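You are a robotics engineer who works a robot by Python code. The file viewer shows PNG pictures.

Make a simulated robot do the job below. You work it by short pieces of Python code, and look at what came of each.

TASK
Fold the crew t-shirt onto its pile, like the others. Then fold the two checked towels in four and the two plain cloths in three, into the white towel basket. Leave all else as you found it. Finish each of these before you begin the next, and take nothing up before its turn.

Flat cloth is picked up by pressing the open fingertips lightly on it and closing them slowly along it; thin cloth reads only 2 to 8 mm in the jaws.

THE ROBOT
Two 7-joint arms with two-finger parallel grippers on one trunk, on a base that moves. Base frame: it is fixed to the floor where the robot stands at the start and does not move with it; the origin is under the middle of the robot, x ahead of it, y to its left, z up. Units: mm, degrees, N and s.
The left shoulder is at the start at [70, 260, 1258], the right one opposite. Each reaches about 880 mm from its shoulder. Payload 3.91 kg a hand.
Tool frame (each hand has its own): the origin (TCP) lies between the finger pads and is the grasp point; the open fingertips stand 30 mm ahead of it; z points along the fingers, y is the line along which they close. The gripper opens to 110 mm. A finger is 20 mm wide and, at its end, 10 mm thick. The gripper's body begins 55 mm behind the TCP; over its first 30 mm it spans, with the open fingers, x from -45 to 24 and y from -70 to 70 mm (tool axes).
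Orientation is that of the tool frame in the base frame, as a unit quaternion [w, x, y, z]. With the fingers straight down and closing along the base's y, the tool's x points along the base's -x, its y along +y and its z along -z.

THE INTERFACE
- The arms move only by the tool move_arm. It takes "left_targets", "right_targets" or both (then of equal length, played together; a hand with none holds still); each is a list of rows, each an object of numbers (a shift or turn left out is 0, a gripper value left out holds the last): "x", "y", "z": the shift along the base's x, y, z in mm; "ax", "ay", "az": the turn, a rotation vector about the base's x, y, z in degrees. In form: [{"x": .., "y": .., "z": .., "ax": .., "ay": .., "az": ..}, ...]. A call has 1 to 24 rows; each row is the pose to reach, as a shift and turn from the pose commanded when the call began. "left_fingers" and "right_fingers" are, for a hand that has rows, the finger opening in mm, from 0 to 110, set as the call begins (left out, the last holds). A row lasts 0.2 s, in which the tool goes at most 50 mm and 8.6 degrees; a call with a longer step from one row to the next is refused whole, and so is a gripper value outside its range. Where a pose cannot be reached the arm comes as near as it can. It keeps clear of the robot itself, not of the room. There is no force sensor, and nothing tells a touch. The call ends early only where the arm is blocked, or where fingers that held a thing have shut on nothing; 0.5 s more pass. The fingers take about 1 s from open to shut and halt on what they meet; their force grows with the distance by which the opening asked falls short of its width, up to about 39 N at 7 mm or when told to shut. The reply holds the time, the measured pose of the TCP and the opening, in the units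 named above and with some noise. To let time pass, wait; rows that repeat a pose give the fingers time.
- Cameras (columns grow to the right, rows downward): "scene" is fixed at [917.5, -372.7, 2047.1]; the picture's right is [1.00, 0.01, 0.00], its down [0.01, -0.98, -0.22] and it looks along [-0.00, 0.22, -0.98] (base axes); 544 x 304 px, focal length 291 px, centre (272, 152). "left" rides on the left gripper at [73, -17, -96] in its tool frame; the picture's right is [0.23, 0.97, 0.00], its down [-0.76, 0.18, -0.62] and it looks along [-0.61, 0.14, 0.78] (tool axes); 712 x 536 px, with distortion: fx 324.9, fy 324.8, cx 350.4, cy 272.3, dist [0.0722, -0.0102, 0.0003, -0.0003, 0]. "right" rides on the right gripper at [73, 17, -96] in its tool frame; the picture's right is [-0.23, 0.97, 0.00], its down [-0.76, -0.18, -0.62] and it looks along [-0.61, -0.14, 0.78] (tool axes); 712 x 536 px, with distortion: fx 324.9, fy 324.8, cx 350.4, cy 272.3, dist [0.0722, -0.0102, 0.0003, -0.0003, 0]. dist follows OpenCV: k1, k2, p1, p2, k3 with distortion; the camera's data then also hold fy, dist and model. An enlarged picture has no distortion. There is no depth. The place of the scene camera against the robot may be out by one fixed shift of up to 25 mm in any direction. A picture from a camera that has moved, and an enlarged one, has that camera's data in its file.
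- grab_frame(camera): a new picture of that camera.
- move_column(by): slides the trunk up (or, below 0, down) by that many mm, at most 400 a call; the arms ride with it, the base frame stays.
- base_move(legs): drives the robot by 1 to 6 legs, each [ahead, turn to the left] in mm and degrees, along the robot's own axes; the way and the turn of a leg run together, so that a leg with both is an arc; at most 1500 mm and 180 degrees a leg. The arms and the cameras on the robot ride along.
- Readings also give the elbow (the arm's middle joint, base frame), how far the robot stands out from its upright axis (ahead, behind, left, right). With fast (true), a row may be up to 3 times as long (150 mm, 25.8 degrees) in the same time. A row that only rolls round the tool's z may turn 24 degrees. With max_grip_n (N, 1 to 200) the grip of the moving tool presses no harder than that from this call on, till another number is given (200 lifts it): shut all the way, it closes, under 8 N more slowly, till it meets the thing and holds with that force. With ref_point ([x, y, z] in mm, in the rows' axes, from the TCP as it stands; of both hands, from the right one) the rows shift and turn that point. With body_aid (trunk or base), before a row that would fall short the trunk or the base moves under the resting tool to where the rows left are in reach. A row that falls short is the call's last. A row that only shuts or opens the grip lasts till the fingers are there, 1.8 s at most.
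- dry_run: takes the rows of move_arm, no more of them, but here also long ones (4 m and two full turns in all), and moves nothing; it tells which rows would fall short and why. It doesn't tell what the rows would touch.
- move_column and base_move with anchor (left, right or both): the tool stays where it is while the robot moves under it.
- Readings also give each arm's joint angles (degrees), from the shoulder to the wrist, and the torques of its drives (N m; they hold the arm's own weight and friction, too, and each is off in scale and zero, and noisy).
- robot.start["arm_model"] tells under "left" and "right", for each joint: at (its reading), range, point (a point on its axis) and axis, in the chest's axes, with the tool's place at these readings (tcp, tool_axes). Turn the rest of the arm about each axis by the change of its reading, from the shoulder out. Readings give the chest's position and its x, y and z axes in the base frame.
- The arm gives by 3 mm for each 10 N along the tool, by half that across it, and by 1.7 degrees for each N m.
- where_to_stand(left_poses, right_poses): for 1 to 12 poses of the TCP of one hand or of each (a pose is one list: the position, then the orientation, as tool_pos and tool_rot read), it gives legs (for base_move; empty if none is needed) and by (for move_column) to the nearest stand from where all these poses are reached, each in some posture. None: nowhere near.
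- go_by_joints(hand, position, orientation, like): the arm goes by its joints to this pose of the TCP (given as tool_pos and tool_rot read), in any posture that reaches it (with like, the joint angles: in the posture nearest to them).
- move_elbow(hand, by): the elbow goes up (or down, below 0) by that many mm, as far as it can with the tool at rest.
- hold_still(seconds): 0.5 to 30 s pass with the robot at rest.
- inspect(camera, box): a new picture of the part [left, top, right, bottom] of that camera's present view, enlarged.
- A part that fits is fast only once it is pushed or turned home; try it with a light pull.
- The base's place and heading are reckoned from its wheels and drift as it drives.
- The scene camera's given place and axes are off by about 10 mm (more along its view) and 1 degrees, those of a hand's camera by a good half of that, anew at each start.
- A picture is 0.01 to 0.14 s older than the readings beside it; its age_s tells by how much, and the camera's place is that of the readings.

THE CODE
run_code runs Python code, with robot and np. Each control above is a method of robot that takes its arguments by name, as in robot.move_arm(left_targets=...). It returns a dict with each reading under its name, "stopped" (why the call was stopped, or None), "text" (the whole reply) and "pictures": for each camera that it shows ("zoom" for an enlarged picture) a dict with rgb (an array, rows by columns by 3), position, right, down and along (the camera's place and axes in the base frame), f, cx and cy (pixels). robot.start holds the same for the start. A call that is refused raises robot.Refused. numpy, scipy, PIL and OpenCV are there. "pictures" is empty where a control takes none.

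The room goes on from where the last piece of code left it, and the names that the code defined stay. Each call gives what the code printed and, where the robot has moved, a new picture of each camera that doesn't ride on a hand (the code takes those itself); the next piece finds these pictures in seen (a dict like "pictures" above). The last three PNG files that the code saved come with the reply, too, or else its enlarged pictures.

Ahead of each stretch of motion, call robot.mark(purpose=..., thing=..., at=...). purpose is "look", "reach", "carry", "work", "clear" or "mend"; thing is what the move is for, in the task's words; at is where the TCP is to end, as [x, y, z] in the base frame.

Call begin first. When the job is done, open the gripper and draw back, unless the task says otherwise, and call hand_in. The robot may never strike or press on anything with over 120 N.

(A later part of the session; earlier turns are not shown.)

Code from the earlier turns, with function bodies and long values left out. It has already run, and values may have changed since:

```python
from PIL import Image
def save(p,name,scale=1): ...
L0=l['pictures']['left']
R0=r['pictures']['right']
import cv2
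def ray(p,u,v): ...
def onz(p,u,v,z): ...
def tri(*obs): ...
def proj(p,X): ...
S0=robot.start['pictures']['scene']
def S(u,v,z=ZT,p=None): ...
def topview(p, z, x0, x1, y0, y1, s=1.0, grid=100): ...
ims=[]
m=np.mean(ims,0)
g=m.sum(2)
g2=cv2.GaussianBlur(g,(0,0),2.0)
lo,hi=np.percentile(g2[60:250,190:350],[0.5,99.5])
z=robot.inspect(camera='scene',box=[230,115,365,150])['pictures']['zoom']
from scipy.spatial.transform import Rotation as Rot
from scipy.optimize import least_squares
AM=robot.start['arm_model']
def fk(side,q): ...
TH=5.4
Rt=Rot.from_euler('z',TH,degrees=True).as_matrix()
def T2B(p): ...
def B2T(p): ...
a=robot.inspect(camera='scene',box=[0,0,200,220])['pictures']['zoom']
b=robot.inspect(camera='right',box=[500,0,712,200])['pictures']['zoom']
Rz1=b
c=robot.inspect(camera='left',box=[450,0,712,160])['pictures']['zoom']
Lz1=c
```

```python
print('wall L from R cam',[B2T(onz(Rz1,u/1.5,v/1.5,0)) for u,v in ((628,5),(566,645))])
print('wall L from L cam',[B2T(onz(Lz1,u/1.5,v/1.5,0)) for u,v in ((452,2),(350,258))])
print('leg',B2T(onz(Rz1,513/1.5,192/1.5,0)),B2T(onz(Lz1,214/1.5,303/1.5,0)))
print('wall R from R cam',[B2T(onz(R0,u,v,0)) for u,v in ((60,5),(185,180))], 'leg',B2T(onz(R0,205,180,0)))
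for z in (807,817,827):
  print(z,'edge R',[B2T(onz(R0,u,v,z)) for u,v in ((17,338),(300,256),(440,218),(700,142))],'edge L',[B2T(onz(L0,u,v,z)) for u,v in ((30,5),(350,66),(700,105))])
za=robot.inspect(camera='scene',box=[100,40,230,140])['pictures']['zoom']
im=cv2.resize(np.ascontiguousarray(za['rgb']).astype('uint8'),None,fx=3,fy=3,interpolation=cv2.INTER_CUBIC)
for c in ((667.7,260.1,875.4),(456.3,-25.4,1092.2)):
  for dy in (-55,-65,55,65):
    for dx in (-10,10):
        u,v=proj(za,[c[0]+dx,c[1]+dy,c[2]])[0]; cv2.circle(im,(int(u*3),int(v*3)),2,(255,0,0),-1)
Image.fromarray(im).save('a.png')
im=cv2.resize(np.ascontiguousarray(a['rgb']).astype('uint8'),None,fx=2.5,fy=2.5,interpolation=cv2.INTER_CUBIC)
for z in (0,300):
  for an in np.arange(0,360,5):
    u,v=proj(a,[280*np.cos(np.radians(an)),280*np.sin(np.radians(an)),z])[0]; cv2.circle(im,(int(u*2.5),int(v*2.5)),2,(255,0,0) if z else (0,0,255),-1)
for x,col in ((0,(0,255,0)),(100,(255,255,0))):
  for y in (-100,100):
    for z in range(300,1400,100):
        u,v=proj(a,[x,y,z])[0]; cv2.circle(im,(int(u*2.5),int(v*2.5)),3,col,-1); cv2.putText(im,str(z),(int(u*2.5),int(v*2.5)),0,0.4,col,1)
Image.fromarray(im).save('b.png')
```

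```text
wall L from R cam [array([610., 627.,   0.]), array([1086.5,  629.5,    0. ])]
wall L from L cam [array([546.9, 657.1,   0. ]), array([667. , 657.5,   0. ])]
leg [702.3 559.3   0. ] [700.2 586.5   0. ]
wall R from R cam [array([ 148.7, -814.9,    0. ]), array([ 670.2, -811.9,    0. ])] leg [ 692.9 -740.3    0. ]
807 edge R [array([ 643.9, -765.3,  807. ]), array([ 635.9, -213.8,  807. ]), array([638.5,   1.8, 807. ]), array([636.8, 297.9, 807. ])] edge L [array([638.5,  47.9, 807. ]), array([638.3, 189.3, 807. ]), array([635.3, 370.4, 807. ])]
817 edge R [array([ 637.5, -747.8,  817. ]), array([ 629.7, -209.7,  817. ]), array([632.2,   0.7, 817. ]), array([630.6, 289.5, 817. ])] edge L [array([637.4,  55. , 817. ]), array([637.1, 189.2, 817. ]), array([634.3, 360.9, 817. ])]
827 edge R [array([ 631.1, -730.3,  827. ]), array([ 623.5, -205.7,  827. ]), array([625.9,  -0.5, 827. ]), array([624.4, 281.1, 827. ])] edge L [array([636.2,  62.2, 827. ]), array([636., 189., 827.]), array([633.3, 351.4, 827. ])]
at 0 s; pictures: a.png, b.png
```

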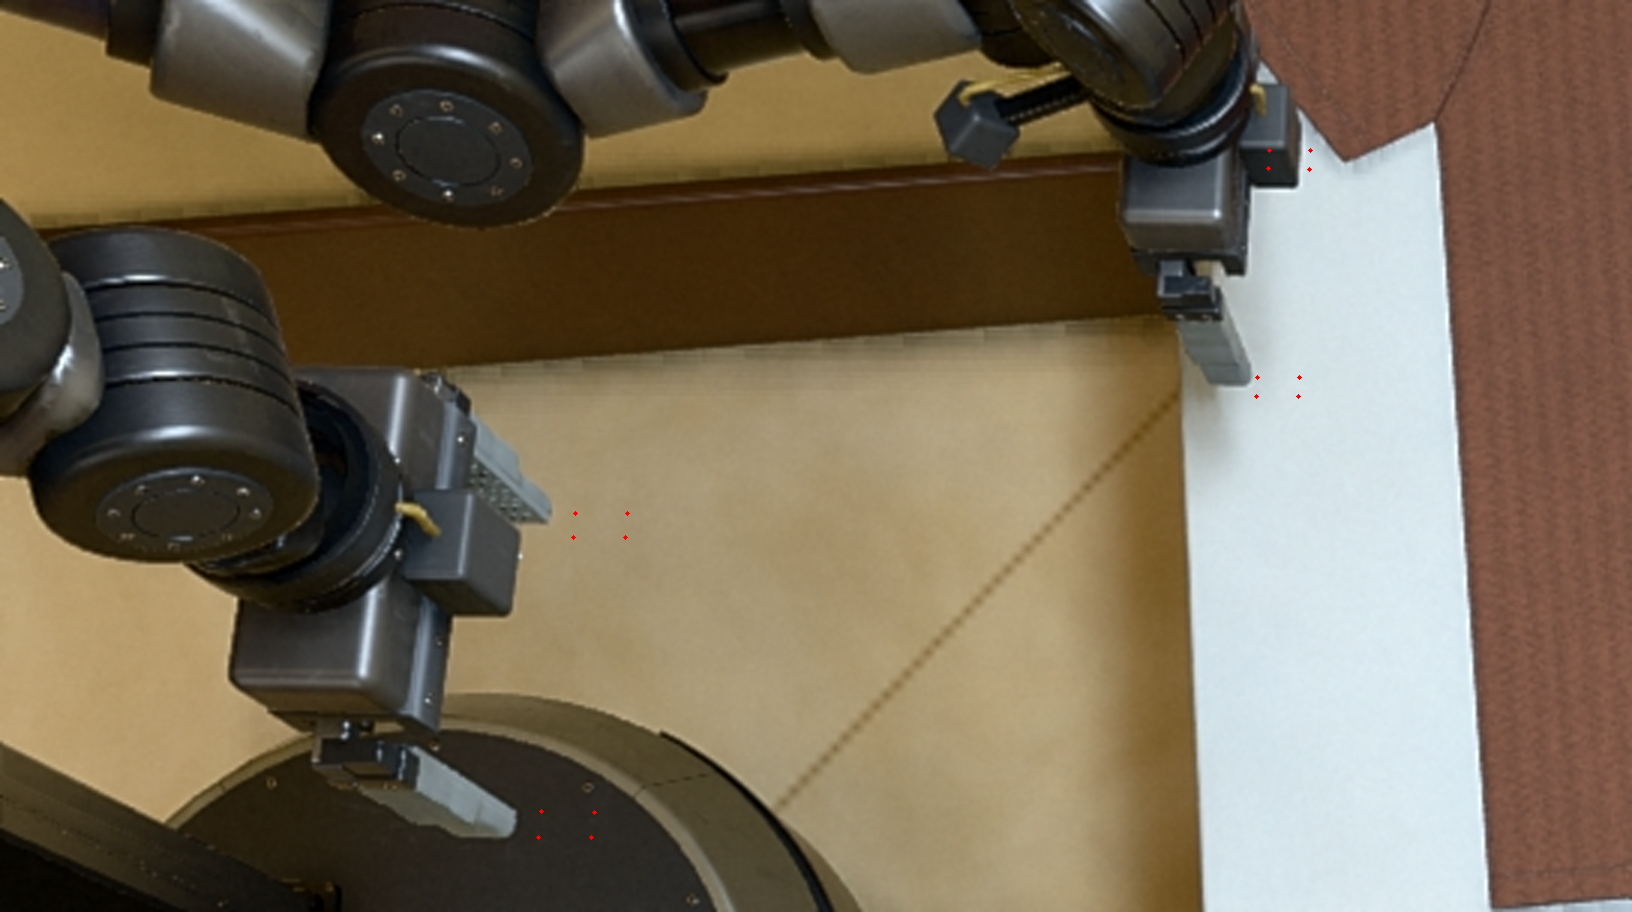

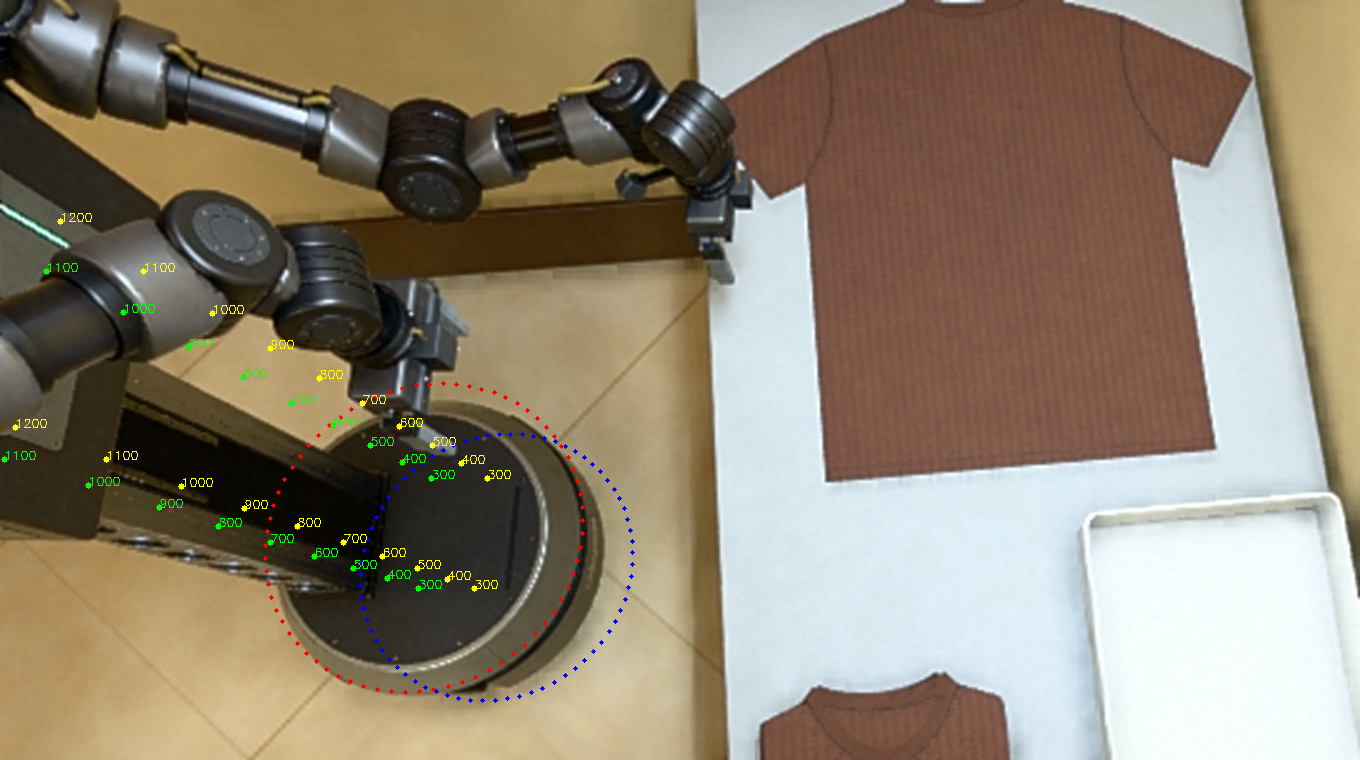

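```python
CAMSZ={'scene':(544,304),'left':(712,536),'right':(712,536)}
def zoom_at(cam,u,v,k=6):
    W,H=CAMSZ[cam]; w=W/k/2;h=H/k/2
    u=min(max(u,w),W-w);v=min(max(v,h),H-h)
    z=robot.inspect(camera=cam,box=[int(u-w),int(v-h),int(u+w),int(v+h)])['pictures']['zoom']
    return z
def tile(z,uc,vc,half=50,s=4,label=''):
    im=np.ascontiguousarray(z['rgb']).astype('uint8')
    u0=int(round(uc))-half;v0=int(round(vc))-half
    M=np.array([[s,0,-u0*s+(s-1)/2],[0,s,-v0*s+(s-1)/2]],float)
    t=cv2.warpAffine(im,M,(2*half*s,2*half*s),flags=cv2.INTER_CUBIC)
    t=(255*(t/255.)**0.75).astype('uint8')
    for u in range((u0//20+1)*20,u0+2*half,20):
        c=int((u-u0)*s+(s-1)/2); t[::8,c]=(0,255,0); cv2.putText(t,str(u),(c+1,11),0,0.4,(255,0,0),1)
    for v in range((v0//20+1)*20,v0+2*half,20):
        r=int((v-v0)*s+(s-1)/2); t[r,::8]=(0,255,0); cv2.putText(t,str(v),(1,r-1),0,0.4,(255,0,0),1)
    cv2.putText(t,label,(40,2*half*s-6),0,0.55,(0,0,255),2)
    return t
def mosaic(ts,n,name):
    ts=list(ts)
    while len(ts)%n: ts.append(np.zeros_like(ts[0]))
    Image.fromarray(np.vstack([np.hstack(ts[i:i+n]) for i in range(0,len(ts),n)])).save(name)
feat=[('scene',S0,223,56.6,'sl'),('scene',S0,233.3,53.3,'ua'),('scene',S0,239,138.7,'hem'),('scene',S0,72.5,219.5,'tile'),
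('scene',S0,210,81,'Ltip'),('scene',S0,130,130,'Rtip-'),('scene',S0,133.5,95.5,'Rtip+'),('scene',S0,236,199,'collar'),
('left',L0,476,239,'sl'),('left',L0,478,291,'ua'),('left',L0,202,168,'tip-'),('left',L0,500,235,'tip+'),
('right',R0,657,211,'sl'),('right',R0,664,234,'ua'),('right',R0,387,301,'hem'),('right',R0,283,112,'tile'),
('right',R0,680,220,'Ltip'),('right',R0,222,236,'tip-'),('right',R0,485,177,'tip+'),('right',R0,247,330,'collar')]
Z0={};ts=[]
for cam,p,u,v,n in feat:
    z=zoom_at(cam,u,v); o,d=ray(p,u,v); uv=proj(z,o+d*500)[0]
    Z0[(cam,n)]=z; ts.append(tile(z,uv[0],uv[1],label=cam+' '+n))
mosaic(ts[:8],4,'a.png');mosaic(ts[8:12],4,'b.png');mosaic(ts[12:],4,'c.png')
```

```text
at 0 s; pictures: a.png, b.png, c.png
```

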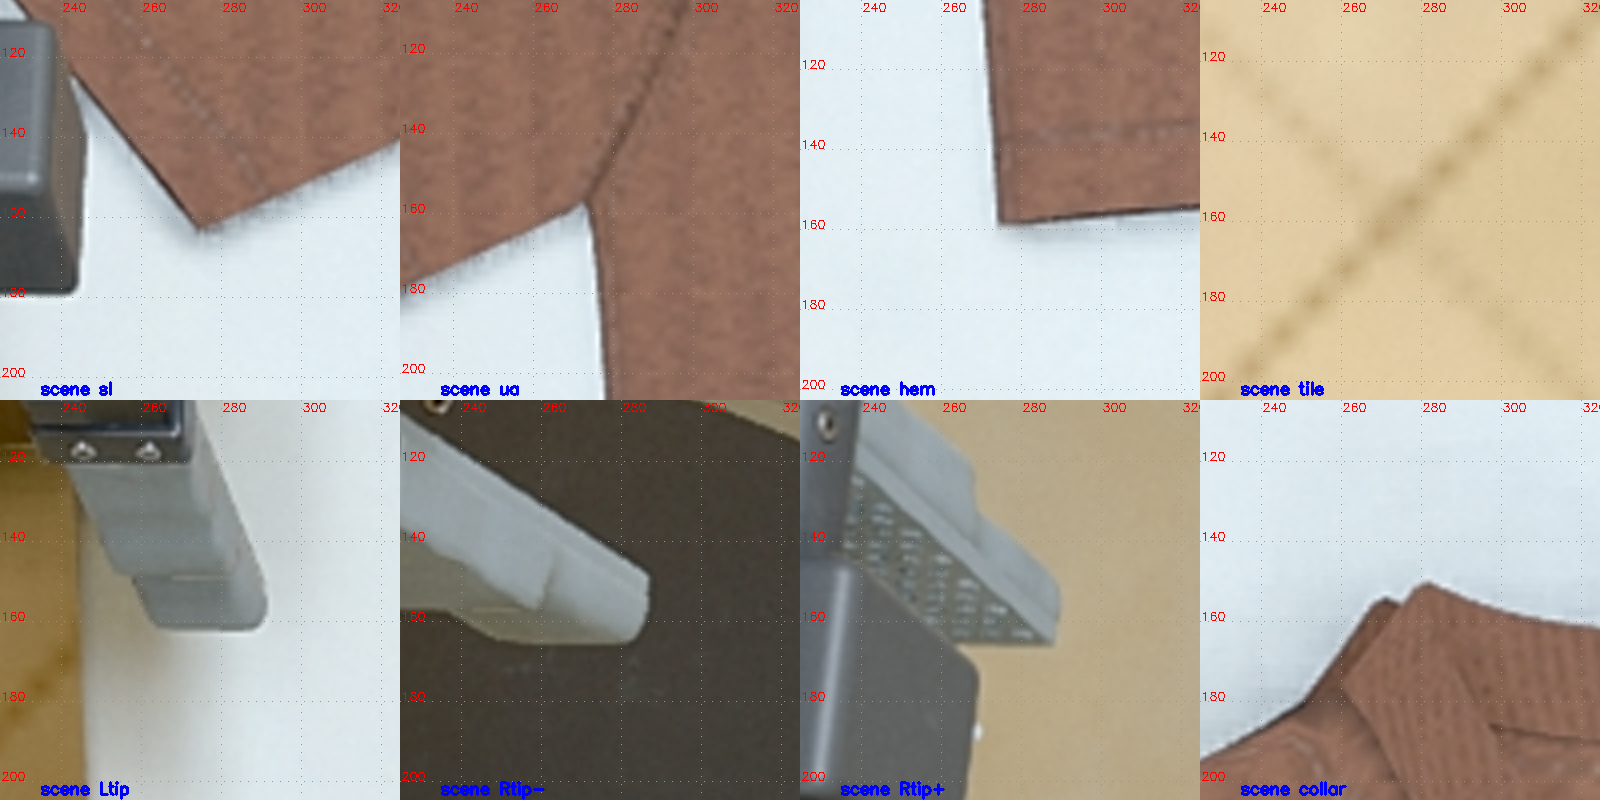

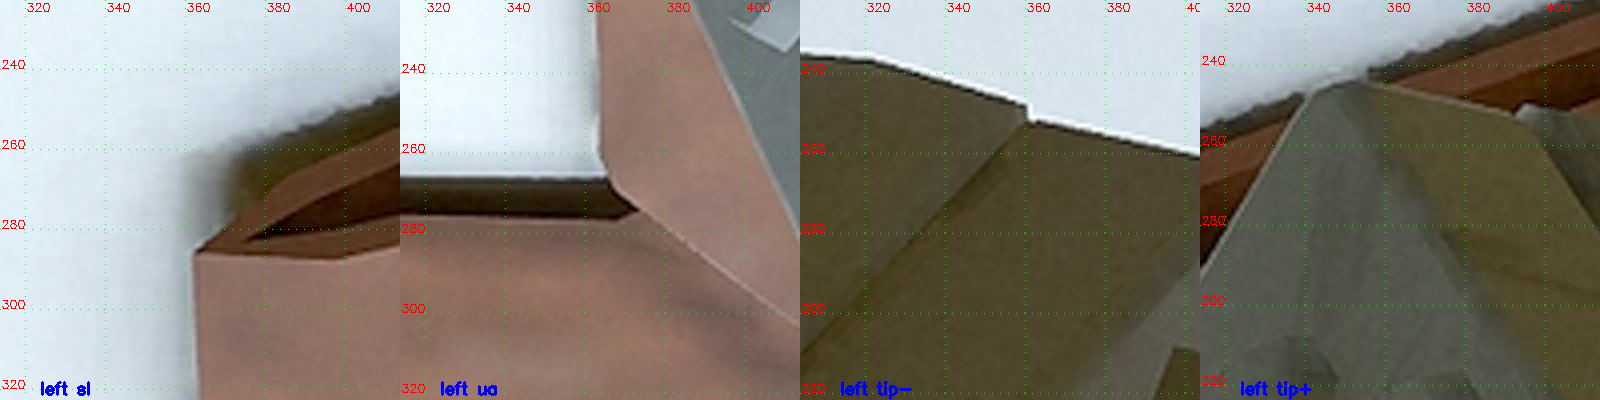

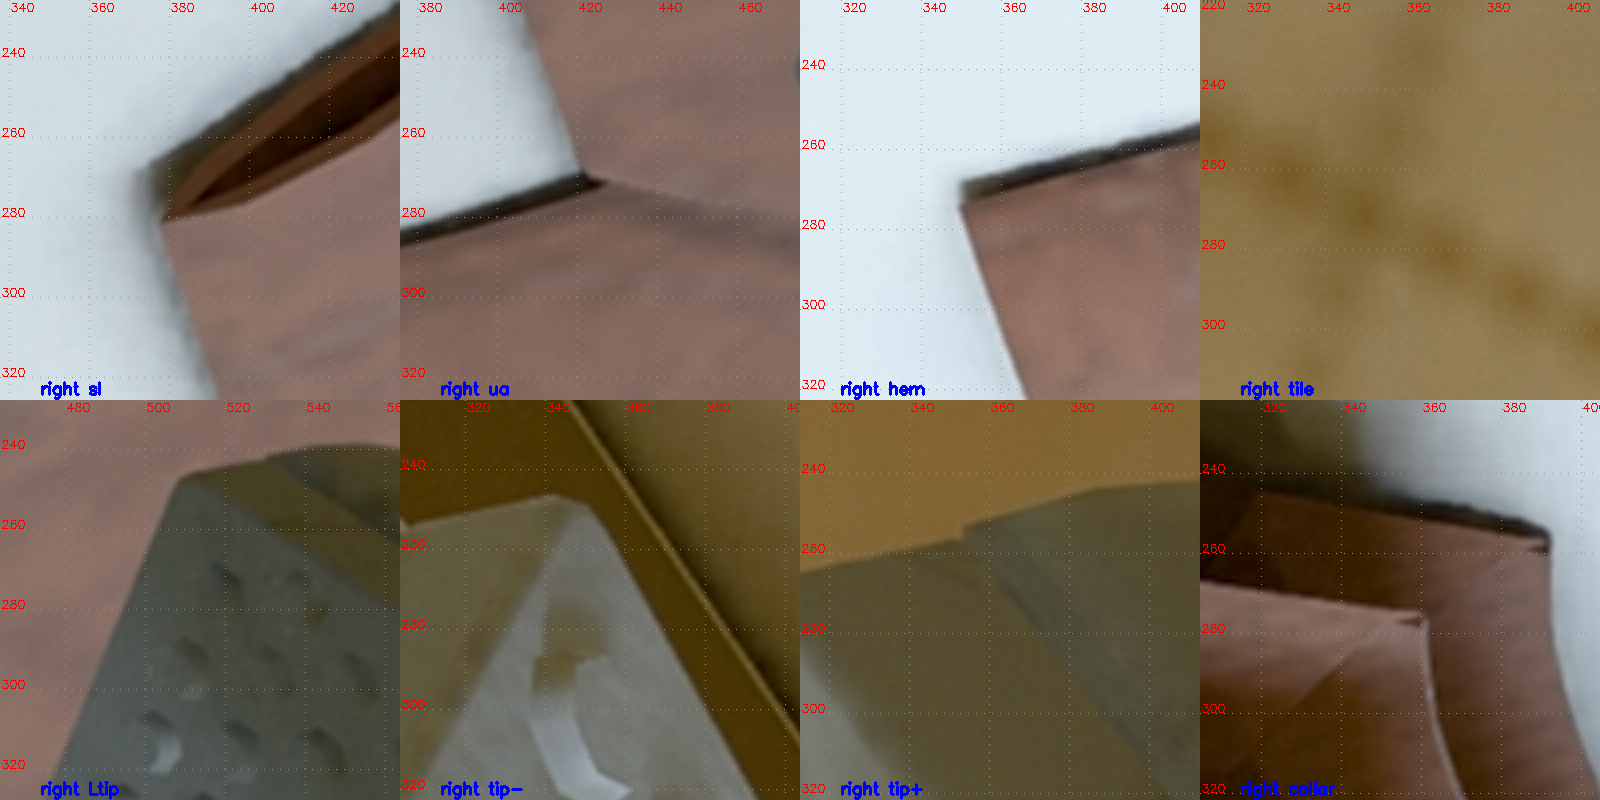

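```python
def quatR(q): return Rot.from_quat([q[1],q[2],q[3],q[0]]).as_matrix()
def toolpose(st,side): return np.array(st[side+'_tool_pos']),quatR(st[side+'_tool_rot'])
CAL={'scene':np.zeros(6),'left':np.zeros(6),'right':np.zeros(6)}
def corr(p,cam,c=None):
    # correction in the camera's own axes: rotation (deg), shift (mm)
    c=CAL[cam] if c is None else c
    C=np.stack([p['right'],p['down'],p['along']],1).astype(float)
    U,_,Vt=np.linalg.svd(C);C=U@Vt
    C2=C@Rot.from_rotvec(np.radians(c[:3])).as_matrix()
    q=dict(p);q['right'],q['down'],q['along']=C2.T;q['position']=np.asarray(p['position'])+C@c[3:]
    return q
st0=robot.start
Lp,LR=toolpose(st0,'left');Rp,RR=toolpose(st0,'right')
OBS=[ # cam, pic, u, v, point, sigma(px)
('scene',Z0['scene','sl'],275.3,163.5,'sl',1),('scene',Z0['scene','ua'],273,157,'ua',1),('scene',Z0['scene','hem'],274.5,159.2,'hem',1),('scene',Z0['scene','tile'],274,158,'tile',2),
('scene',Z0['scene','collar'],281,150,'col',1.5),
('left',Z0['left','sl'],362,285.5,'sl',2),('left',Z0['left','ua'],368,271,'ua',4),
('right',Z0['right','sl'],378,281,'sl',2),('right',Z0['right','ua'],422,270,'ua',3),('right',Z0['right','hem'],350,274,'hem',2),('right',Z0['right','tile'],348,272,'tile',3),
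('right',Z0['right','collar'],361,276,'col',3),
('left',Lz1,214/1.5,303/1.5,'leg',2),('right',Rz1,513/1.5,192/1.5,'leg',2),
('scene',Z0['scene','Rtip+'],288,166,Rp+RR@[-10,55,30],2),('scene',Z0['scene','Rtip-'],287,149,Rp+RR@[-10,-55,30],2),
('scene',Z0['scene','Ltip'],277,162,Lp+LR@[0,-64,27],3),
('right',Z0['right','Ltip'],508,248,Lp+LR@[10,55,30],5),
('left',L0,213.5,168,Lp+LR@[10,-55,30],2),('left',L0,214,216,Lp+LR@[-10,-55,30],2),('left',L0,497,232,Lp+LR@[10,55,30],2),('left',L0,476,268,Lp+LR@[-10,55,30],2),
('right',R0,222,233,Rp+RR@[10,-55,30],2),('right',R0,239,266,Rp+RR@[-10,-55,30],2),('right',R0,476,177,Rp+RR@[10,55,30],2),('right',R0,475,213,Rp+RR@[-10,55,30],2)]
P0={'sl':[700,350,800],'ua':[750,370,800],'hem':[790,-40,800],'tile':[-300,-400,0],'col':[790,-300,850],'leg':[650,640,0]}
SAME=['sl','ua','hem'];FLOOR=['tile','leg']
def BA(OBS,P0,SAME,FLOOR=(),zprior=None,verbose=True):
    names=list(P0)
    def unpack(x):
        return {'scene':x[:6],'left':x[6:12],'right':x[12:18]},x[18],{n:x[19+3*i:22+3*i] for i,n in enumerate(names)}
    def res(x):
        C,z,P=unpack(x);r=[]
        for cam,p,u,v,n,s in OBS:
            X=P[n] if isinstance(n,str) else n
            r+=list((proj(corr(p,cam,C[cam]),X)[0]-[u,v])/s)
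        r+=list(C['scene'][:3]/0.8)+list(C['scene'][3:]/17)
        for c in ('left','right'): r+=list(C[c][:3]/0.5)+list(C[c][3:]/3.5)
        r+=[(P[n][2]-z)/0.7 for n in SAME]+[P[n][2]/2 for n in FLOOR]
        if zprior: r+=[(z-zprior)/0.5]
        return np.array(r)
    x0=np.concatenate([CAL['scene'],CAL['left'],CAL['right'],[800]]+[np.array(P0[n],float) for n in names])
    o=least_squares(res,x0,loss='soft_l1',f_scale=1.5)
    C,z,P=unpack(o.x); sd=np.sqrt(np.diag(np.linalg.pinv(o.jac.T@o.jac)))
    if verbose:
        with np.printoptions(precision=2):
            print(C,'z',z,'+-',sd[18]); print({n:P[n] for n in names}); print(np.round(o.fun[:2*len(OBS)].reshape(-1,2).T,1))
    return C,z,P
C,zc,P=BA(OBS,P0,SAME,FLOOR)
```

```text
{'scene': array([  1.05,   2.28,   0.71, -41.26,  18.51,  50.05]), 'left': array([ 0.19,  0.22, -0.1 , -3.54, -0.05, 13.45]), 'right': array([0.64, 0.38, 0.63, 2.12, 2.47, 1.18])} z 797.169274001966 +- 2.9373090602248446
{'sl': array([705.61, 356.26, 797.19]), 'ua': array([748.29, 380.16, 796.36]), 'hem': array([783.63, -33.99, 797.94]), 'tile': array([ 588.05, -290.46,    0.07]), 'col': array([ 778.97, -283.48,  815.81]), 'leg': array([644.92, 645.23,  -0.11])}
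[[ -0.4  -1.    0.6 440.2  -1.2   0.5  -0.4  -1.1   1.3   0.8  -5.3   2.8
   -0.    0.2   0.2   1.1  -0.    0.2  -0.1   0.5  -0.4  -1.6  -1.3   0.3
   -0.4  -0. ]
 [ -0.2   0.4   1.4 -29.8   2.4   0.2   0.1   0.1   1.2  -0.9  -0.7   0.5
   -0.2   0.3  -1.6  -1.   -1.3   0.3  -0.1   0.5  -1.2  -0.1  -0.8   0.3
   -1.7   2.3]]
at 0 s; pictures: none, as the robot has not moved
```

```python
OBS=[o for o in OBS if not (isinstance(o[4],str) and o[4]=='tile' and o[0]=='scene')]
P0['tile']=[588,-290,0]
C,zc,P=BA(OBS,P0,SAME,FLOOR)
ts=[]
for cam,p,pp,RRr,box in (('left',L0,Lp,LR,[120,120,300,300]),('left',L0,Lp,LR,[420,180,600,360]),('right',R0,Rp,RR,[140,190,320,370]),('right',R0,Rp,RR,[420,130,600,310])):
    z=robot.inspect(camera=cam,box=box)['pictures']['zoom']
    im=(255*(z['rgb']/255.)**0.6).astype('uint8').copy()
    for sy in (-1,1):
        for sx in (-1,1):
            for zz in (30,20,10,0):
                u,v=proj(z,pp+RRr@[10*sx,55*sy,zz])[0]; cv2.circle(im,(int(u),int(v)),2,(255,0,0),-1)
    ts.append(im)
mosaic(ts,2,'a.png')
```

```text
{'scene': array([ 0.1 ,  0.61,  0.14,  1.51,  0.48, 31.91]), 'left': array([-0.11, -0.12, -0.28, -2.67, -0.84, 13.49]), 'right': array([0.02, 0.43, 0.33, 1.74, 0.66, 0.53])} z 800.1581941073026 +- 2.701707084952731
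{'sl': array([704.07, 353.43, 800.66]), 'ua': array([746.35, 377.29, 799.59]), 'hem': array([787.53, -35.42, 800.21]), 'tile': array([ 603.15, -287.89,    0.  ]), 'col': array([ 787.13, -288.49,  815.19]), 'leg': array([651.31, 639.52,  -0.01])}
[[ 0.7 -0.7  0.4 -0.8  0.3 -0.3 -0.7  0.9 -1.  -0.   1.3 -0.1  0.1  0.
   0.3 -0.2  0.3 -0.1  0.6 -0.2 -1.4 -0.7  0.8  0.1  0.2]
 [-0.2  0.5 -1.3  1.3 -0.1  0.2 -0.2  0.6 -0.2 -0.   0.3 -0.  -0.   1.1
  -0.4 -1.2 -0.1 -0.   0.5 -0.9  0.2 -0.9  0.1 -0.8  3. ]]
at 0 s; pictures: a.png
```

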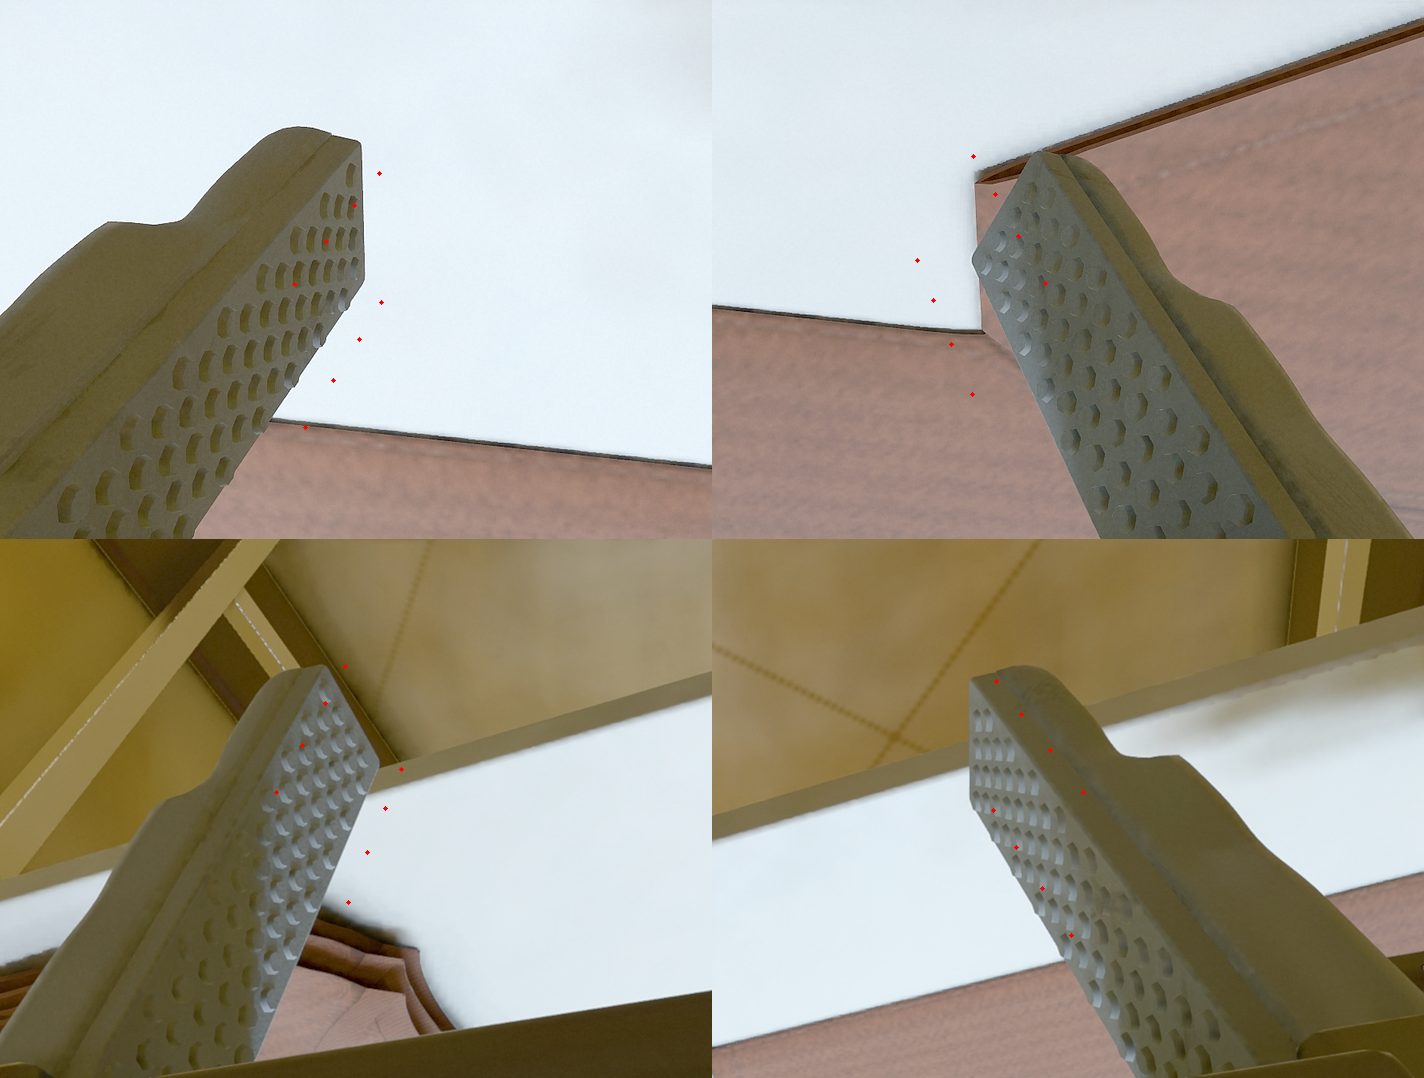

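```python
CAL.update({k:v.copy() for k,v in C.items()})
ZT=797.
S0c=corr(S0,'scene')
def S(u,v,z=ZT+3,p=None): return onz(p or S0c,(u+.5)/3-.5,(v+.5)/3-.5,z)
for n,(u,v) in dict(hemN=(717,416),hemF=(1055,389),uaN=(700,160),uaF=(1018,136),slN_lo=(669,170),slF_lo=(1050,144),slF_hi=(1087,68),shN=(720,31),shF=(972,15),neckN=(787,2),neckF=(925,2),tabN0=(605,0),tabN1=(643,910),tabF0=(1078,0),tabF1=(1150,420),tabE=(1235,873)).items(): print(n,S(u,v),B2T(S(u,v)))
for n,(u,v) in dict(pTL=(660,630),pTR=(872,606),pBL=(682,884),pBR=(896,862),cL=(708,598),cR=(820,585)).items(): print(n,B2T(S(u,v,830)))
for n,(u,v) in dict(bTL=(940,446),bTR=(1162,427),bBL=(992,888),bBR=(1240,865)).items(): print(n,B2T(S(u,v,870)))
for n,(u,v) in dict(wallL=(400,238),wallL2=(600,224),wallR=(440,850),wallR2=(630,830)).items(): print(n,B2T(S(u,v,0)))
print('wall L from R cam',[B2T(onz(corr(Rz1,'right'),u/1.5,v/1.5,0)) for u,v in ((628,5),(566,645))])
print('wall L from L cam',[B2T(onz(corr(Lz1,'left'),u/1.5,v/1.5,0)) for u,v in ((452,2),(350,258))])
print('wall R from R cam',[B2T(onz(corr(R0,'right'),u,v,0)) for u,v in ((60,5),(185,180))])
def topT(p,z,u0,u1,v0,v1,s=1.0,grid=100):
    q=dict(p)
    for k in ('position','right','down','along'): q[k]=B2T(p[k])
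    return topview(q,z,u0,u1,v0,v1,s,grid)
zp=robot.inspect(camera='scene',box=[205,185,315,304])['pictures']['zoom']
Image.fromarray(topT(S0c,800,550,1450,-800,700,0.7)).save('a.png')
Image.fromarray(topT(corr(zp,'scene'),830,620,1020,-780,-330,2,50)).save('b.png')
im=cv2.resize(np.ascontiguousarray(a['rgb']).astype('uint8'),None,fx=2.5,fy=2.5,interpolation=cv2.INTER_CUBIC)
im=(255*(im/255.)**0.6).astype('uint8')
ac=corr(a,'scene')
for z in (0,300):
  for an in np.arange(0,360,5):
    u,v=proj(ac,[280*np.cos(np.radians(an)),280*np.sin(np.radians(an)),z])[0]; cv2.circle(im,(int(u*2.5),int(v*2.5)),2,(255,0,0) if z else (0,0,255),-1)
for x,col in ((-60,(0,255,0)),(100,(255,255,0))):
  for y in (-100,100) if x<0 else (-180,180):
    for z in range(300,1400,100):
        u,v=proj(ac,[x,y,z])[0]; cv2.circle(im,(int(u*2.5),int(v*2.5)),3,col,-1); cv2.putText(im,str(z),(int(u*2.5),int(v*2.5)),0,0.4,col,1)
Image.fromarray(im).save('c.png')
```

```text
hemN [786.  -30.3 800. ] [ 779.7 -104.1  800. ]
hemF [1276.6   13.   800. ] [1272.2 -107.2  800. ]
uaN [748.5 379.2 800. ] [780.8 307.1 800. ]
uaF [1242.7  424.9  800. ] [1277.2  306.1  800. ]
slN_lo [701.4 361.7 800. ] [732.3 294.1 800. ]
slF_lo [1292.   411.4  800. ] [1324.9  288.   800. ]
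slF_hi [1358.7  547.1  800. ] [1404.2  416.8  800. ]
shN [773.2 609.  800. ] [827.  533.6 800. ]
shF [1178.8  643.   800. ] [1234.1  529.2  800. ]
neckN [879.9 664.2 800. ] [938.5 578.5 800. ]
neckF [1103.4  666.6  800. ] [1161.3  559.8  800. ]
tabN0 [586.2 664.8 800. ] [646.1 606.7 800. ]
tabN1 [ 709.9 -683.1  800. ] [ 642.4 -746.9  800. ]
tabF0 [1352.4  673.   800. ] [1409.8  542.8  800. ]
tabF1 [1411.7  -33.1  800. ] [1402.3 -165.8  800. ]
tabE [1472.1 -639.4  800. ] [1405.4 -775.1  800. ]
pTL [ 687.1 -400.2  830. ]
pTR [ 971.3 -394.6  830. ]
pBL [ 698.2 -714.3  830. ]
pBR [ 967.8 -714.1  830. ]
cL [ 753.3 -364.   830. ]
cR [ 904.5 -360.4  830. ]
bTL [1082.3 -192.8  870. ]
bTR [1386.9 -193.4  870. ]
bBL [1077.5 -745.2  870. ]
bBR [1383.1 -748.1  870. ]
wallL [-43.  654.1   0. ]
wallL2 [454.4 649.1   0. ]
wallR [  60.1 -783.     0. ]
wallR2 [ 465.6 -780.9    0. ]
wall L from R cam [array([615.9, 643.4,   0. ]), array([1095.8,  646.6,    0. ])]
wall L from L cam [array([557.1, 644.7,   0. ]), array([675.7, 645.5,   0. ])]
wall R from R cam [array([ 155. , -797.6,    0. ]), array([ 673.6, -795.5,    0. ])]
at 0 s; pictures: a.png, b.png, c.png
```

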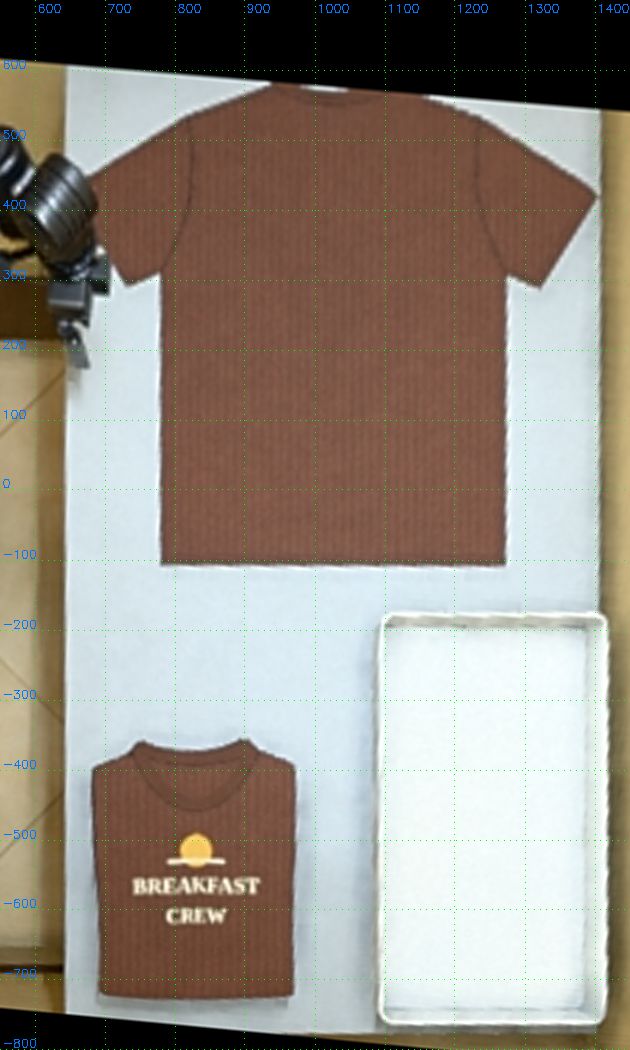

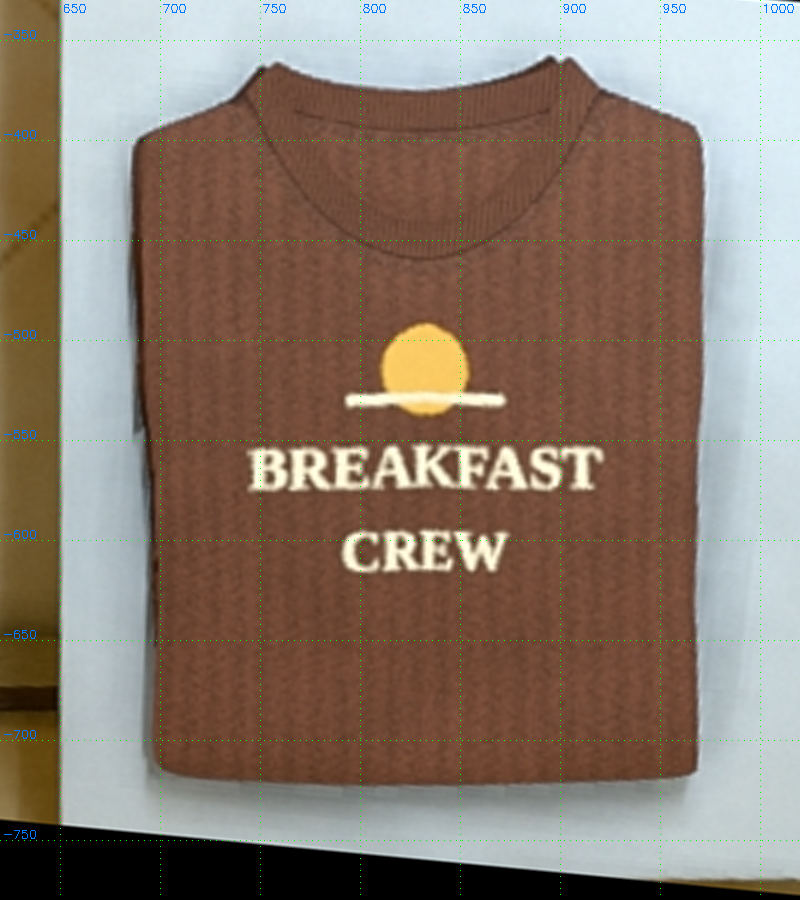

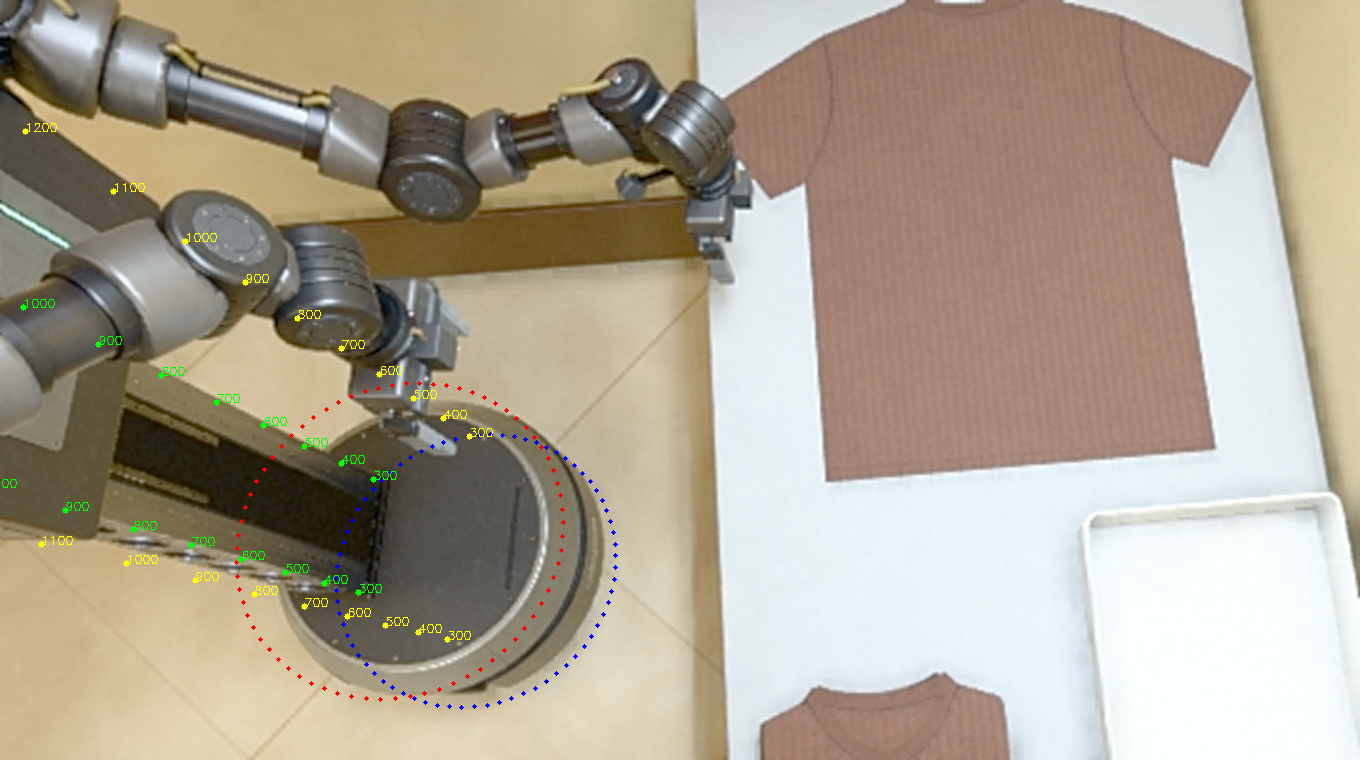

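```python
LIM=np.array(AM['left']['range'])
RD=np.diag([-1.,1,-1])
def ori(yaw=0,pitch=0,roll=0,spin=0):
    # table frame. pitch>0: fingers lean to point ahead (along yaw); spin: about the fingers; yaw 0: closing along v, camera on the robot's side
    return Rot.from_euler('z',yaw,degrees=True).as_matrix()@Rot.from_euler('y',-pitch,degrees=True).as_matrix()@Rot.from_euler('x',roll,degrees=True).as_matrix()@Rot.from_euler('z',spin,degrees=True).as_matrix()@RD
def ik(side,p,R,q0,w=0.02,mid=0.0):
    q0=np.clip(np.array(q0,float),LIM[:,0]+1.1,LIM[:,1]-1.1)
    def r(q):
        pp,RRr,_=fk(side,q)
        m=np.maximum(0,12-np.minimum(q-LIM[:,0],LIM[:,1]-q))
        return np.concatenate([pp-p,5*np.degrees(Rot.from_matrix(RRr@R.T).as_rotvec()),w*(q-q0),0.05*m])
    o=least_squares(r,q0,bounds=(LIM[:,0]+1,LIM[:,1]-1),xtol=1e-5,ftol=1e-5)
    return o.x,np.linalg.norm(o.fun[:3]),np.linalg.norm(o.fun[3:6])/5
def simpath(side,stand,poses,q0,show=True):
    # stand: u,v,heading(table frame),chest z ; poses: (p,R) table frame
    Rb=Rot.from_euler('z',stand[2],degrees=True).as_matrix();o=np.array([stand[0],stand[1],stand[3]]);q=q0
    for p,R in poses:
        q,e,ea=ik(side,Rb.T@(np.array(p,float)-o),Rb.T@R,q)
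        el=Rb@fk(side,q)[2][3]+o
        if show: print(side[0],np.array(p,float),'q',np.round(q).astype(int),'err %.0f %.0f'%(e,ea),'elbow',np.round(el).astype(int))
    return q
qd=[30,10,0,80,0,-100,0]; qu=st0['right_joint angles']
nearL=[((700,362,827),ori(0,10)),((800,362,920),ori(0,5)),((890,362,960),ori(0,0)),((990,362,910),ori(0,-10)),((1076,362,845),ori(0,-20))]
nearR=[((800,-85,827),ori(0,10)),((890,-85,890),ori(0,0)),((976,-85,845),ori(0,-20))]
farL=[((1345,357,827),ori(0,25)),((1170,357,960),ori(0,35)),((980,357,850),ori(0,45))]
farR=[((1245,-85,827),ori(0,20)),((1170,-85,890),ori(0,35)),((1080,-85,850),ori(0,45))]
for stand in ((470,170,0,1257),(470,170,0,1330)):
    print(stand)
    simpath('left',stand,nearL,qd);simpath('right',stand,nearR,qd);simpath('right',stand,nearR,qu)
for stand in ((560,170,0,1180),(600,170,0,1257)):
    print(stand)
    simpath('left',stand,farL,qd);simpath('right',stand,farR,qd);simpath('right',stand,farR,qu)
```

```text
(470, 170, 0, 1257)
l [700. 362. 827.] q [ -20   20  -31  143   -2 -107   38] err 2 0 elbow [439 545 910]
l [800. 362. 920.] q [  54   35 -116  143   83 -114   32] err 36 7 elbow [ 796  622 1053]
l [890. 362. 960.] q [  57   37 -109  143   83 -114   27] err 59 19 elbow [ 800  636 1073]
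l [990. 362. 910.] q [  26   -5   -6   88    0 -114    8] err 75 11 elbow [734 397 933]
l [1076.  362.  845.] q [  56   -4   20   27  -61 -114   58] err 0 0 elbow [ 870  412 1070]
r [800. -85. 827.] q [ -13    3   -4  134    4 -111    2] err 0 0 elbow [ 487 -109  882]
r [890. -85. 890.] q [   3    0   -1  121    0 -114    1] err 49 10 elbow [589 -90 881]
r [976. -85. 845.] q [  29    0    0   72    0 -114    0] err 73 7 elbow [749 -87 941]
r [800. -85. 827.] q [  68   38 -107  135  -83  -44 -171] err 4 1 elbow [ 830 -299 1130]
r [890. -85. 890.] q [ 108   18 -146  126  -43  -13 -171] err 24 7 elbow [ 895 -189 1345]
r [976. -85. 845.] q [ 102   11 -146  100  -40   16 -171] err 71 18 elbow [ 911 -147 1312]
(470, 170, 0, 1330)
l [700. 362. 827.] q [-23  21 -29 131  -9 -92  45] err 0 0 elbow [422 551 990]
l [800. 362. 920.] q [  42   35 -105  136   83 -114   22] err 10 3 elbow [ 753  622 1081]
l [890. 362. 960.] q [   4   -1  -11  120    0 -114   11] err 47 10 elbow [596 420 955]
l [990. 362. 910.] q [  24   -4   -6   84    0 -114    8] err 34 5 elbow [ 724  399 1000]
l [1076.  362.  845.] q [  48   -5   -2   32    0 -101    6] err 0 0 elbow [ 842  393 1103]
r [800. -85. 827.] q [-17   2  -3 123   3 -96   1] err 0 0 elbow [ 461 -101  959]
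r [890. -85. 890.] q [   3    0   -1  114    0 -114    1] err 14 3 elbow [592 -89 954]
r [976. -85. 845.] q [  26    0    0   70    0 -114    0] err 23 2 elbow [ 735  -88 1005]
r [800. -85. 827.] q [  80   19 -146  124  -46  -48 -171] err 15 4 elbow [ 894 -194 1242]
r [890. -85. 890.] q [  97   15 -146  119  -44  -19 -171] err 31 9 elbow [ 910 -174 1349]
r [976. -85. 845.] q [  93   10 -146   94  -40   11 -171] err 78 20 elbow [ 917 -136 1326]
(560, 170, 0, 1180)
l [1345.  357.  827.] q [ 55  -5  -7  42   3 -73   6] err 0 0 elbow [956 395 989]
l [1170.  357.  960.] q [  34    1  -14  111    1 -110   13] err 0 0 elbow [866 427 883]
l [980. 357. 850.] q [  2  19 -23 140 -33 -95  62] err 0 0 elbow [672 540 819]
r [1245.  -85.  827.] q [ 38   0  -1  77   0 -95   0] err 0 0 elbow [887 -89 901]
r [1170.  -85.  890.] q [  25    0   -1  109    0 -100    1] err 0 0 elbow [818 -91 851]
r [1080.  -85.  850.] q [  5   2  -3 126   0 -86   3] err 0 0 elbow [ 691 -104  806]
r [1245.  -85.  827.] q [ 106    8 -146   91  -42  -13 -171] err 68 19 elbow [1000 -125 1257]
r [1170.  -85.  890.] q [ 113   14 -146  113  -45  -33 -171] err 32 9 elbow [ 981 -164 1304]
r [1080.  -85.  850.] q [ 103   20 -146  127  -48  -62 -171] err 9 2 elbow [ 986 -206 1239]
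(600, 170, 0, 1257)
l [1345.  357.  827.] q [ 45  -4  -8  49   3 -69   6] err 0 0 elbow [ 957  398 1010]
l [1170.  357.  960.] q [  22    5  -18  116    2 -102   16] err 0 0 elbow [840 451 918]
l [980. 357. 850.] q [ 20  36 -58 134 -64 -95 128] err 0 0 elbow [798 629 960]
r [1245.  -85.  827.] q [ 28   0  -1  80   0 -88   1] err 0 0 elbow [876 -89 939]
r [1170.  -85.  890.] q [ 13   1  -1 111   0 -89   1] err 0 0 elbow [788 -93 896]
r [1080.  -85.  850.] q [ -7   3  -4 123   6 -71  -1] err 0 0 elbow [ 654 -105  878]
r [1245.  -85.  827.] q [  97    8 -146   91  -43  -20 -171] err 64 17 elbow [1047 -124 1277]
r [1170.  -85.  890.] q [ 103   14 -146  114  -46  -44 -171] err 28 8 elbow [1037 -168 1313]
r [1080.  -85.  850.] q [  90   20 -146  123  -48  -73 -171] err 9 3 elbow [1031 -203 1229]
at 0 s; pictures: none, as the robot has not moved
```

```python
ST=dict(robot.start); CMD={}
DR=np.zeros(3)  # drift: reckoned = Rz(dth)*world + (dx,dy)
def Rz(a): return Rot.from_euler('z',a,degrees=True).as_matrix()
def T2K(p): return Rz(DR[2])@Rt@np.asarray(p,float)+[DR[0],DR[1],0]
def K2T(p): return Rt.T@Rz(-DR[2])@(np.asarray(p,float)-[DR[0],DR[1],0])
def RT2K(R): return Rz(DR[2])@Rt@R
def RK2T(R): return Rt.T@Rz(-DR[2])@R
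def upd(r,sync=False):
    for k,v in r.items():
        if k!='pictures': ST[k]=v
    if r.get('stopped'): print('STOPPED:',r['stopped'])
    if sync:
        for s in ('left','right'): CMD[s]=toolpose(ST,s)
    return r
upd(robot.start,True)
def cur(s): return K2T(CMD[s][0]),RK2T(CMD[s][1])
def meas(s): p,R=toolpose(ST,s); return K2T(p),RK2T(R)
def stand():
    x,y,h=ST['robot x, y, heading']; p=K2T([x,y,0]); return np.array([p[0],p[1],h-TH-DR[2],ST['chest position'][2]])
def show():
    for s in ('left','right'):
        p,R=meas(s); c,_=cur(s)
        print(s[0],'pos',p,'err',p-c,'z-axis',np.round(R[:,2]*100).astype(int),'w',ST[s+'_width'],'q',np.round(ST[s+'_joint angles']).astype(int),'elbow',np.round(K2T(ST[s+'_elbow'])).astype(int))
    print('stand',stand(),'t',ST['t'])
def slerp(R0,R1,t): return Rot.from_rotvec(t*Rot.from_matrix(R1@R0.T).as_rotvec()).as_matrix()@R0
def dense(paths,step=45.,astep=8.):
    # paths: {side:[(p,R),..]} equal length, table frame, starting from the commanded pose
    sides=list(paths); n=len(paths[sides[0]]); prev={s:cur(s) for s in sides}; out={s:[] for s in sides}
    for i in range(n):
        st=step[i] if np.ndim(step) else step
        nxt={s:(np.array(paths[s][i][0],float),prev[s][1] if paths[s][i][1] is None else paths[s][i][1]) for s in sides}
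        k=1
        for s in sides:
            k=max(k,int(np.ceil(np.linalg.norm(nxt[s][0]-prev[s][0])/st-1e-6)),int(np.ceil(np.degrees(Rot.from_matrix(nxt[s][1]@prev[s][1].T).magnitude())/astep-1e-6)))
        for j in range(1,k+1):
            for s in sides: out[s].append((prev[s][0]+(nxt[s][0]-prev[s][0])*j/k,slerp(prev[s][1],nxt[s][1],j/k)))
        prev=nxt
    return out
def torows(s,poses):
    p0,R0=CMD[s];rows=[]
    for p,R in poses:
        d=T2K(p)-p0; a=np.degrees(Rot.from_matrix(RT2K(R)@R0.T).as_rotvec())
        rows.append(dict(zip(('x','y','z','ax','ay','az'),[round(float(t),2) for t in (*d,*a)])))
    return rows
def go(L=None,R=None,lf=None,rf=None,step=45.,astep=8.,dry=False,quiet=False,**kw):
    paths={s:v for s,v in (('left',L),('right',R)) if v is not None}
    D=dense(paths,step,astep); n=len(next(iter(D.values())))
    if dry:
        idx=sorted(set(np.round(np.linspace(0,n-1,min(n,24))).astype(int)))
        r=robot.dry_run(**{s+'_targets':torows(s,[D[s][i] for i in idx]) for s in D}); print(n,'rows;',r['text']); return D
    nch=int(np.ceil(n/24)); cuts=np.round(np.linspace(0,n,nch+1)).astype(int)
    for c in range(nch):
        args={s+'_targets':torows(s,D[s][cuts[c]:cuts[c+1]]) for s in D}
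        if c==0:
            if lf is not None: args['left_fingers']=lf
            if rf is not None: args['right_fingers']=rf
        r=upd(robot.move_arm(**args,**kw))
        for s in D: p,Rr=D[s][cuts[c+1]-1]; CMD[s]=(T2K(p),RT2K(Rr))
        bad=r.get('stopped') or any(np.linalg.norm(toolpose(ST,s)[0]-CMD[s][0])>12 for s in D)
        if bad:
            print(r['text'][:600]); show()
            for s in D: CMD[s]=toolpose(ST,s)
            raise RuntimeError('move ended short')
    if not quiet: show()
    return r
def quat(R): q=Rot.from_matrix(R).as_quat(); return [float(q[3]),float(q[0]),float(q[1]),float(q[2])]
def mark(purpose,thing,at): robot.mark(purpose=purpose,thing=thing,at=[round(float(x),1) for x in T2K(at)])
def picT(p,cam):
    # fitted camera, in the table frame
    q=corr(p,cam)
    if cam=='scene':
        for k in ('position','right','down','along'): q[k]=B2T(q[k])
    else:
        q['position']=K2T(q['position'])
        for k in ('right','down','along'): q[k]=RK2T(q[k])
    return q
def grab(cam): r=robot.grab_frame(camera=cam); return r['pictures'][cam]
stand1=(530,110,0,1400)
nearL=[((700,362,900),ori(0,10)),((700,362,827),ori(0,10)),((800,362,920),ori(0,5)),((890,362,960),ori(0,0)),((990,362,910),ori(0,-10)),((1076,362,845),ori(0,-20))]
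nearR=[((800,-85,900),ori(0,10))]+nearR
simpath('left',stand1,nearL,qd);simpath('right',stand1,nearR,qd)
for st_ in ((610,110,0,1260),(610,110,0,1300)):
    simpath('left',st_,farL,qd);simpath('right',st_,farR,qd)
```

```text
l [700. 362. 900.] q [-44   7  -3 136 -11 -82  18] err 0 0 elbow [ 362  413 1107]
l [700. 362. 827.] q [-41  11 -12 122   8 -70   9] err 0 0 elbow [ 378  437 1099]
l [800. 362. 920.] q [ -22    8  -10  132   10 -104    3] err 0 0 elbow [ 486  416 1041]
l [890. 362. 960.] q [  -6    0   -2  123    0 -114    2] err 15 3 elbow [ 590  371 1021]
l [990. 362. 910.] q [  13    0   -1   92    0 -114    1] err 8 1 elbow [ 714  367 1038]
l [1076.  362.  845.] q [  35   -1    0   45    0 -100    1] err 0 0 elbow [ 841  366 1107]
r [800. -85. 900.] q [-20  15 -24 128  -3 -95  31] err 0 0 elbow [ 498 -235 1044]
r [800. -85. 827.] q [-19  18 -29 115  -1 -81  34] err 0 0 elbow [ 507 -253 1047]
r [890. -85. 890.] q [  -6    2  -14  113    2 -107   12] err 0 0 elbow [ 593 -157 1021]
r [976. -85. 845.] q [  16   -4   -6   75    2 -112    6] err 0 0 elbow [ 733 -122 1046]
l [1345.  357.  827.] q [ 41   0  -2  55   0 -71   2] err 0 0 elbow [954 366 997]
l [1170.  357.  960.] q [  18    1   -3  119    0 -102    3] err 0 0 elbow [828 374 910]
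l [980. 357. 850.] q [-26  -8   1 136   3 -65 -10] err 0 0 elbow [546 321 908]
r [1245.  -85.  827.] q [ 27  -1 -10  81   3 -88   7] err 0 0 elbow [ 880 -135  938]
r [1170.  -85.  890.] q [ 15   8 -20 111   5 -90  16] err 0 0 elbow [ 805 -189  904]
r [1080.  -85.  850.] q [  47   39 -106  122   51  -80   52] err 0 0 elbow [ 902 -366 1041]
l [1345.  357.  827.] q [ 42  -1  -2  46   0 -63   2] err 0 0 elbow [ 956  365 1040]
l [1170.  357.  960.] q [ 14   1  -3 115   0 -95   4] err 0 0 elbow [804 377 941]
l [980. 357. 850.] q [-27  -2  -3 129   6 -57  -6] err 0 0 elbow [537 356 949]
r [1245.  -85.  827.] q [ 26  -2 -10  75   4 -82   6] err 0 0 elbow [ 874 -134  975]
r [1170.  -85.  890.] q [ 13   8 -21 107   9 -83  14] err 0 0 elbow [ 790 -192  939]
r [1080.  -85.  850.] q [ -4  12 -33 116  40 -63  -6] err 0 0 elbow [ 682 -210  925]
at 0 s; pictures: none, as the robot has not moved
```

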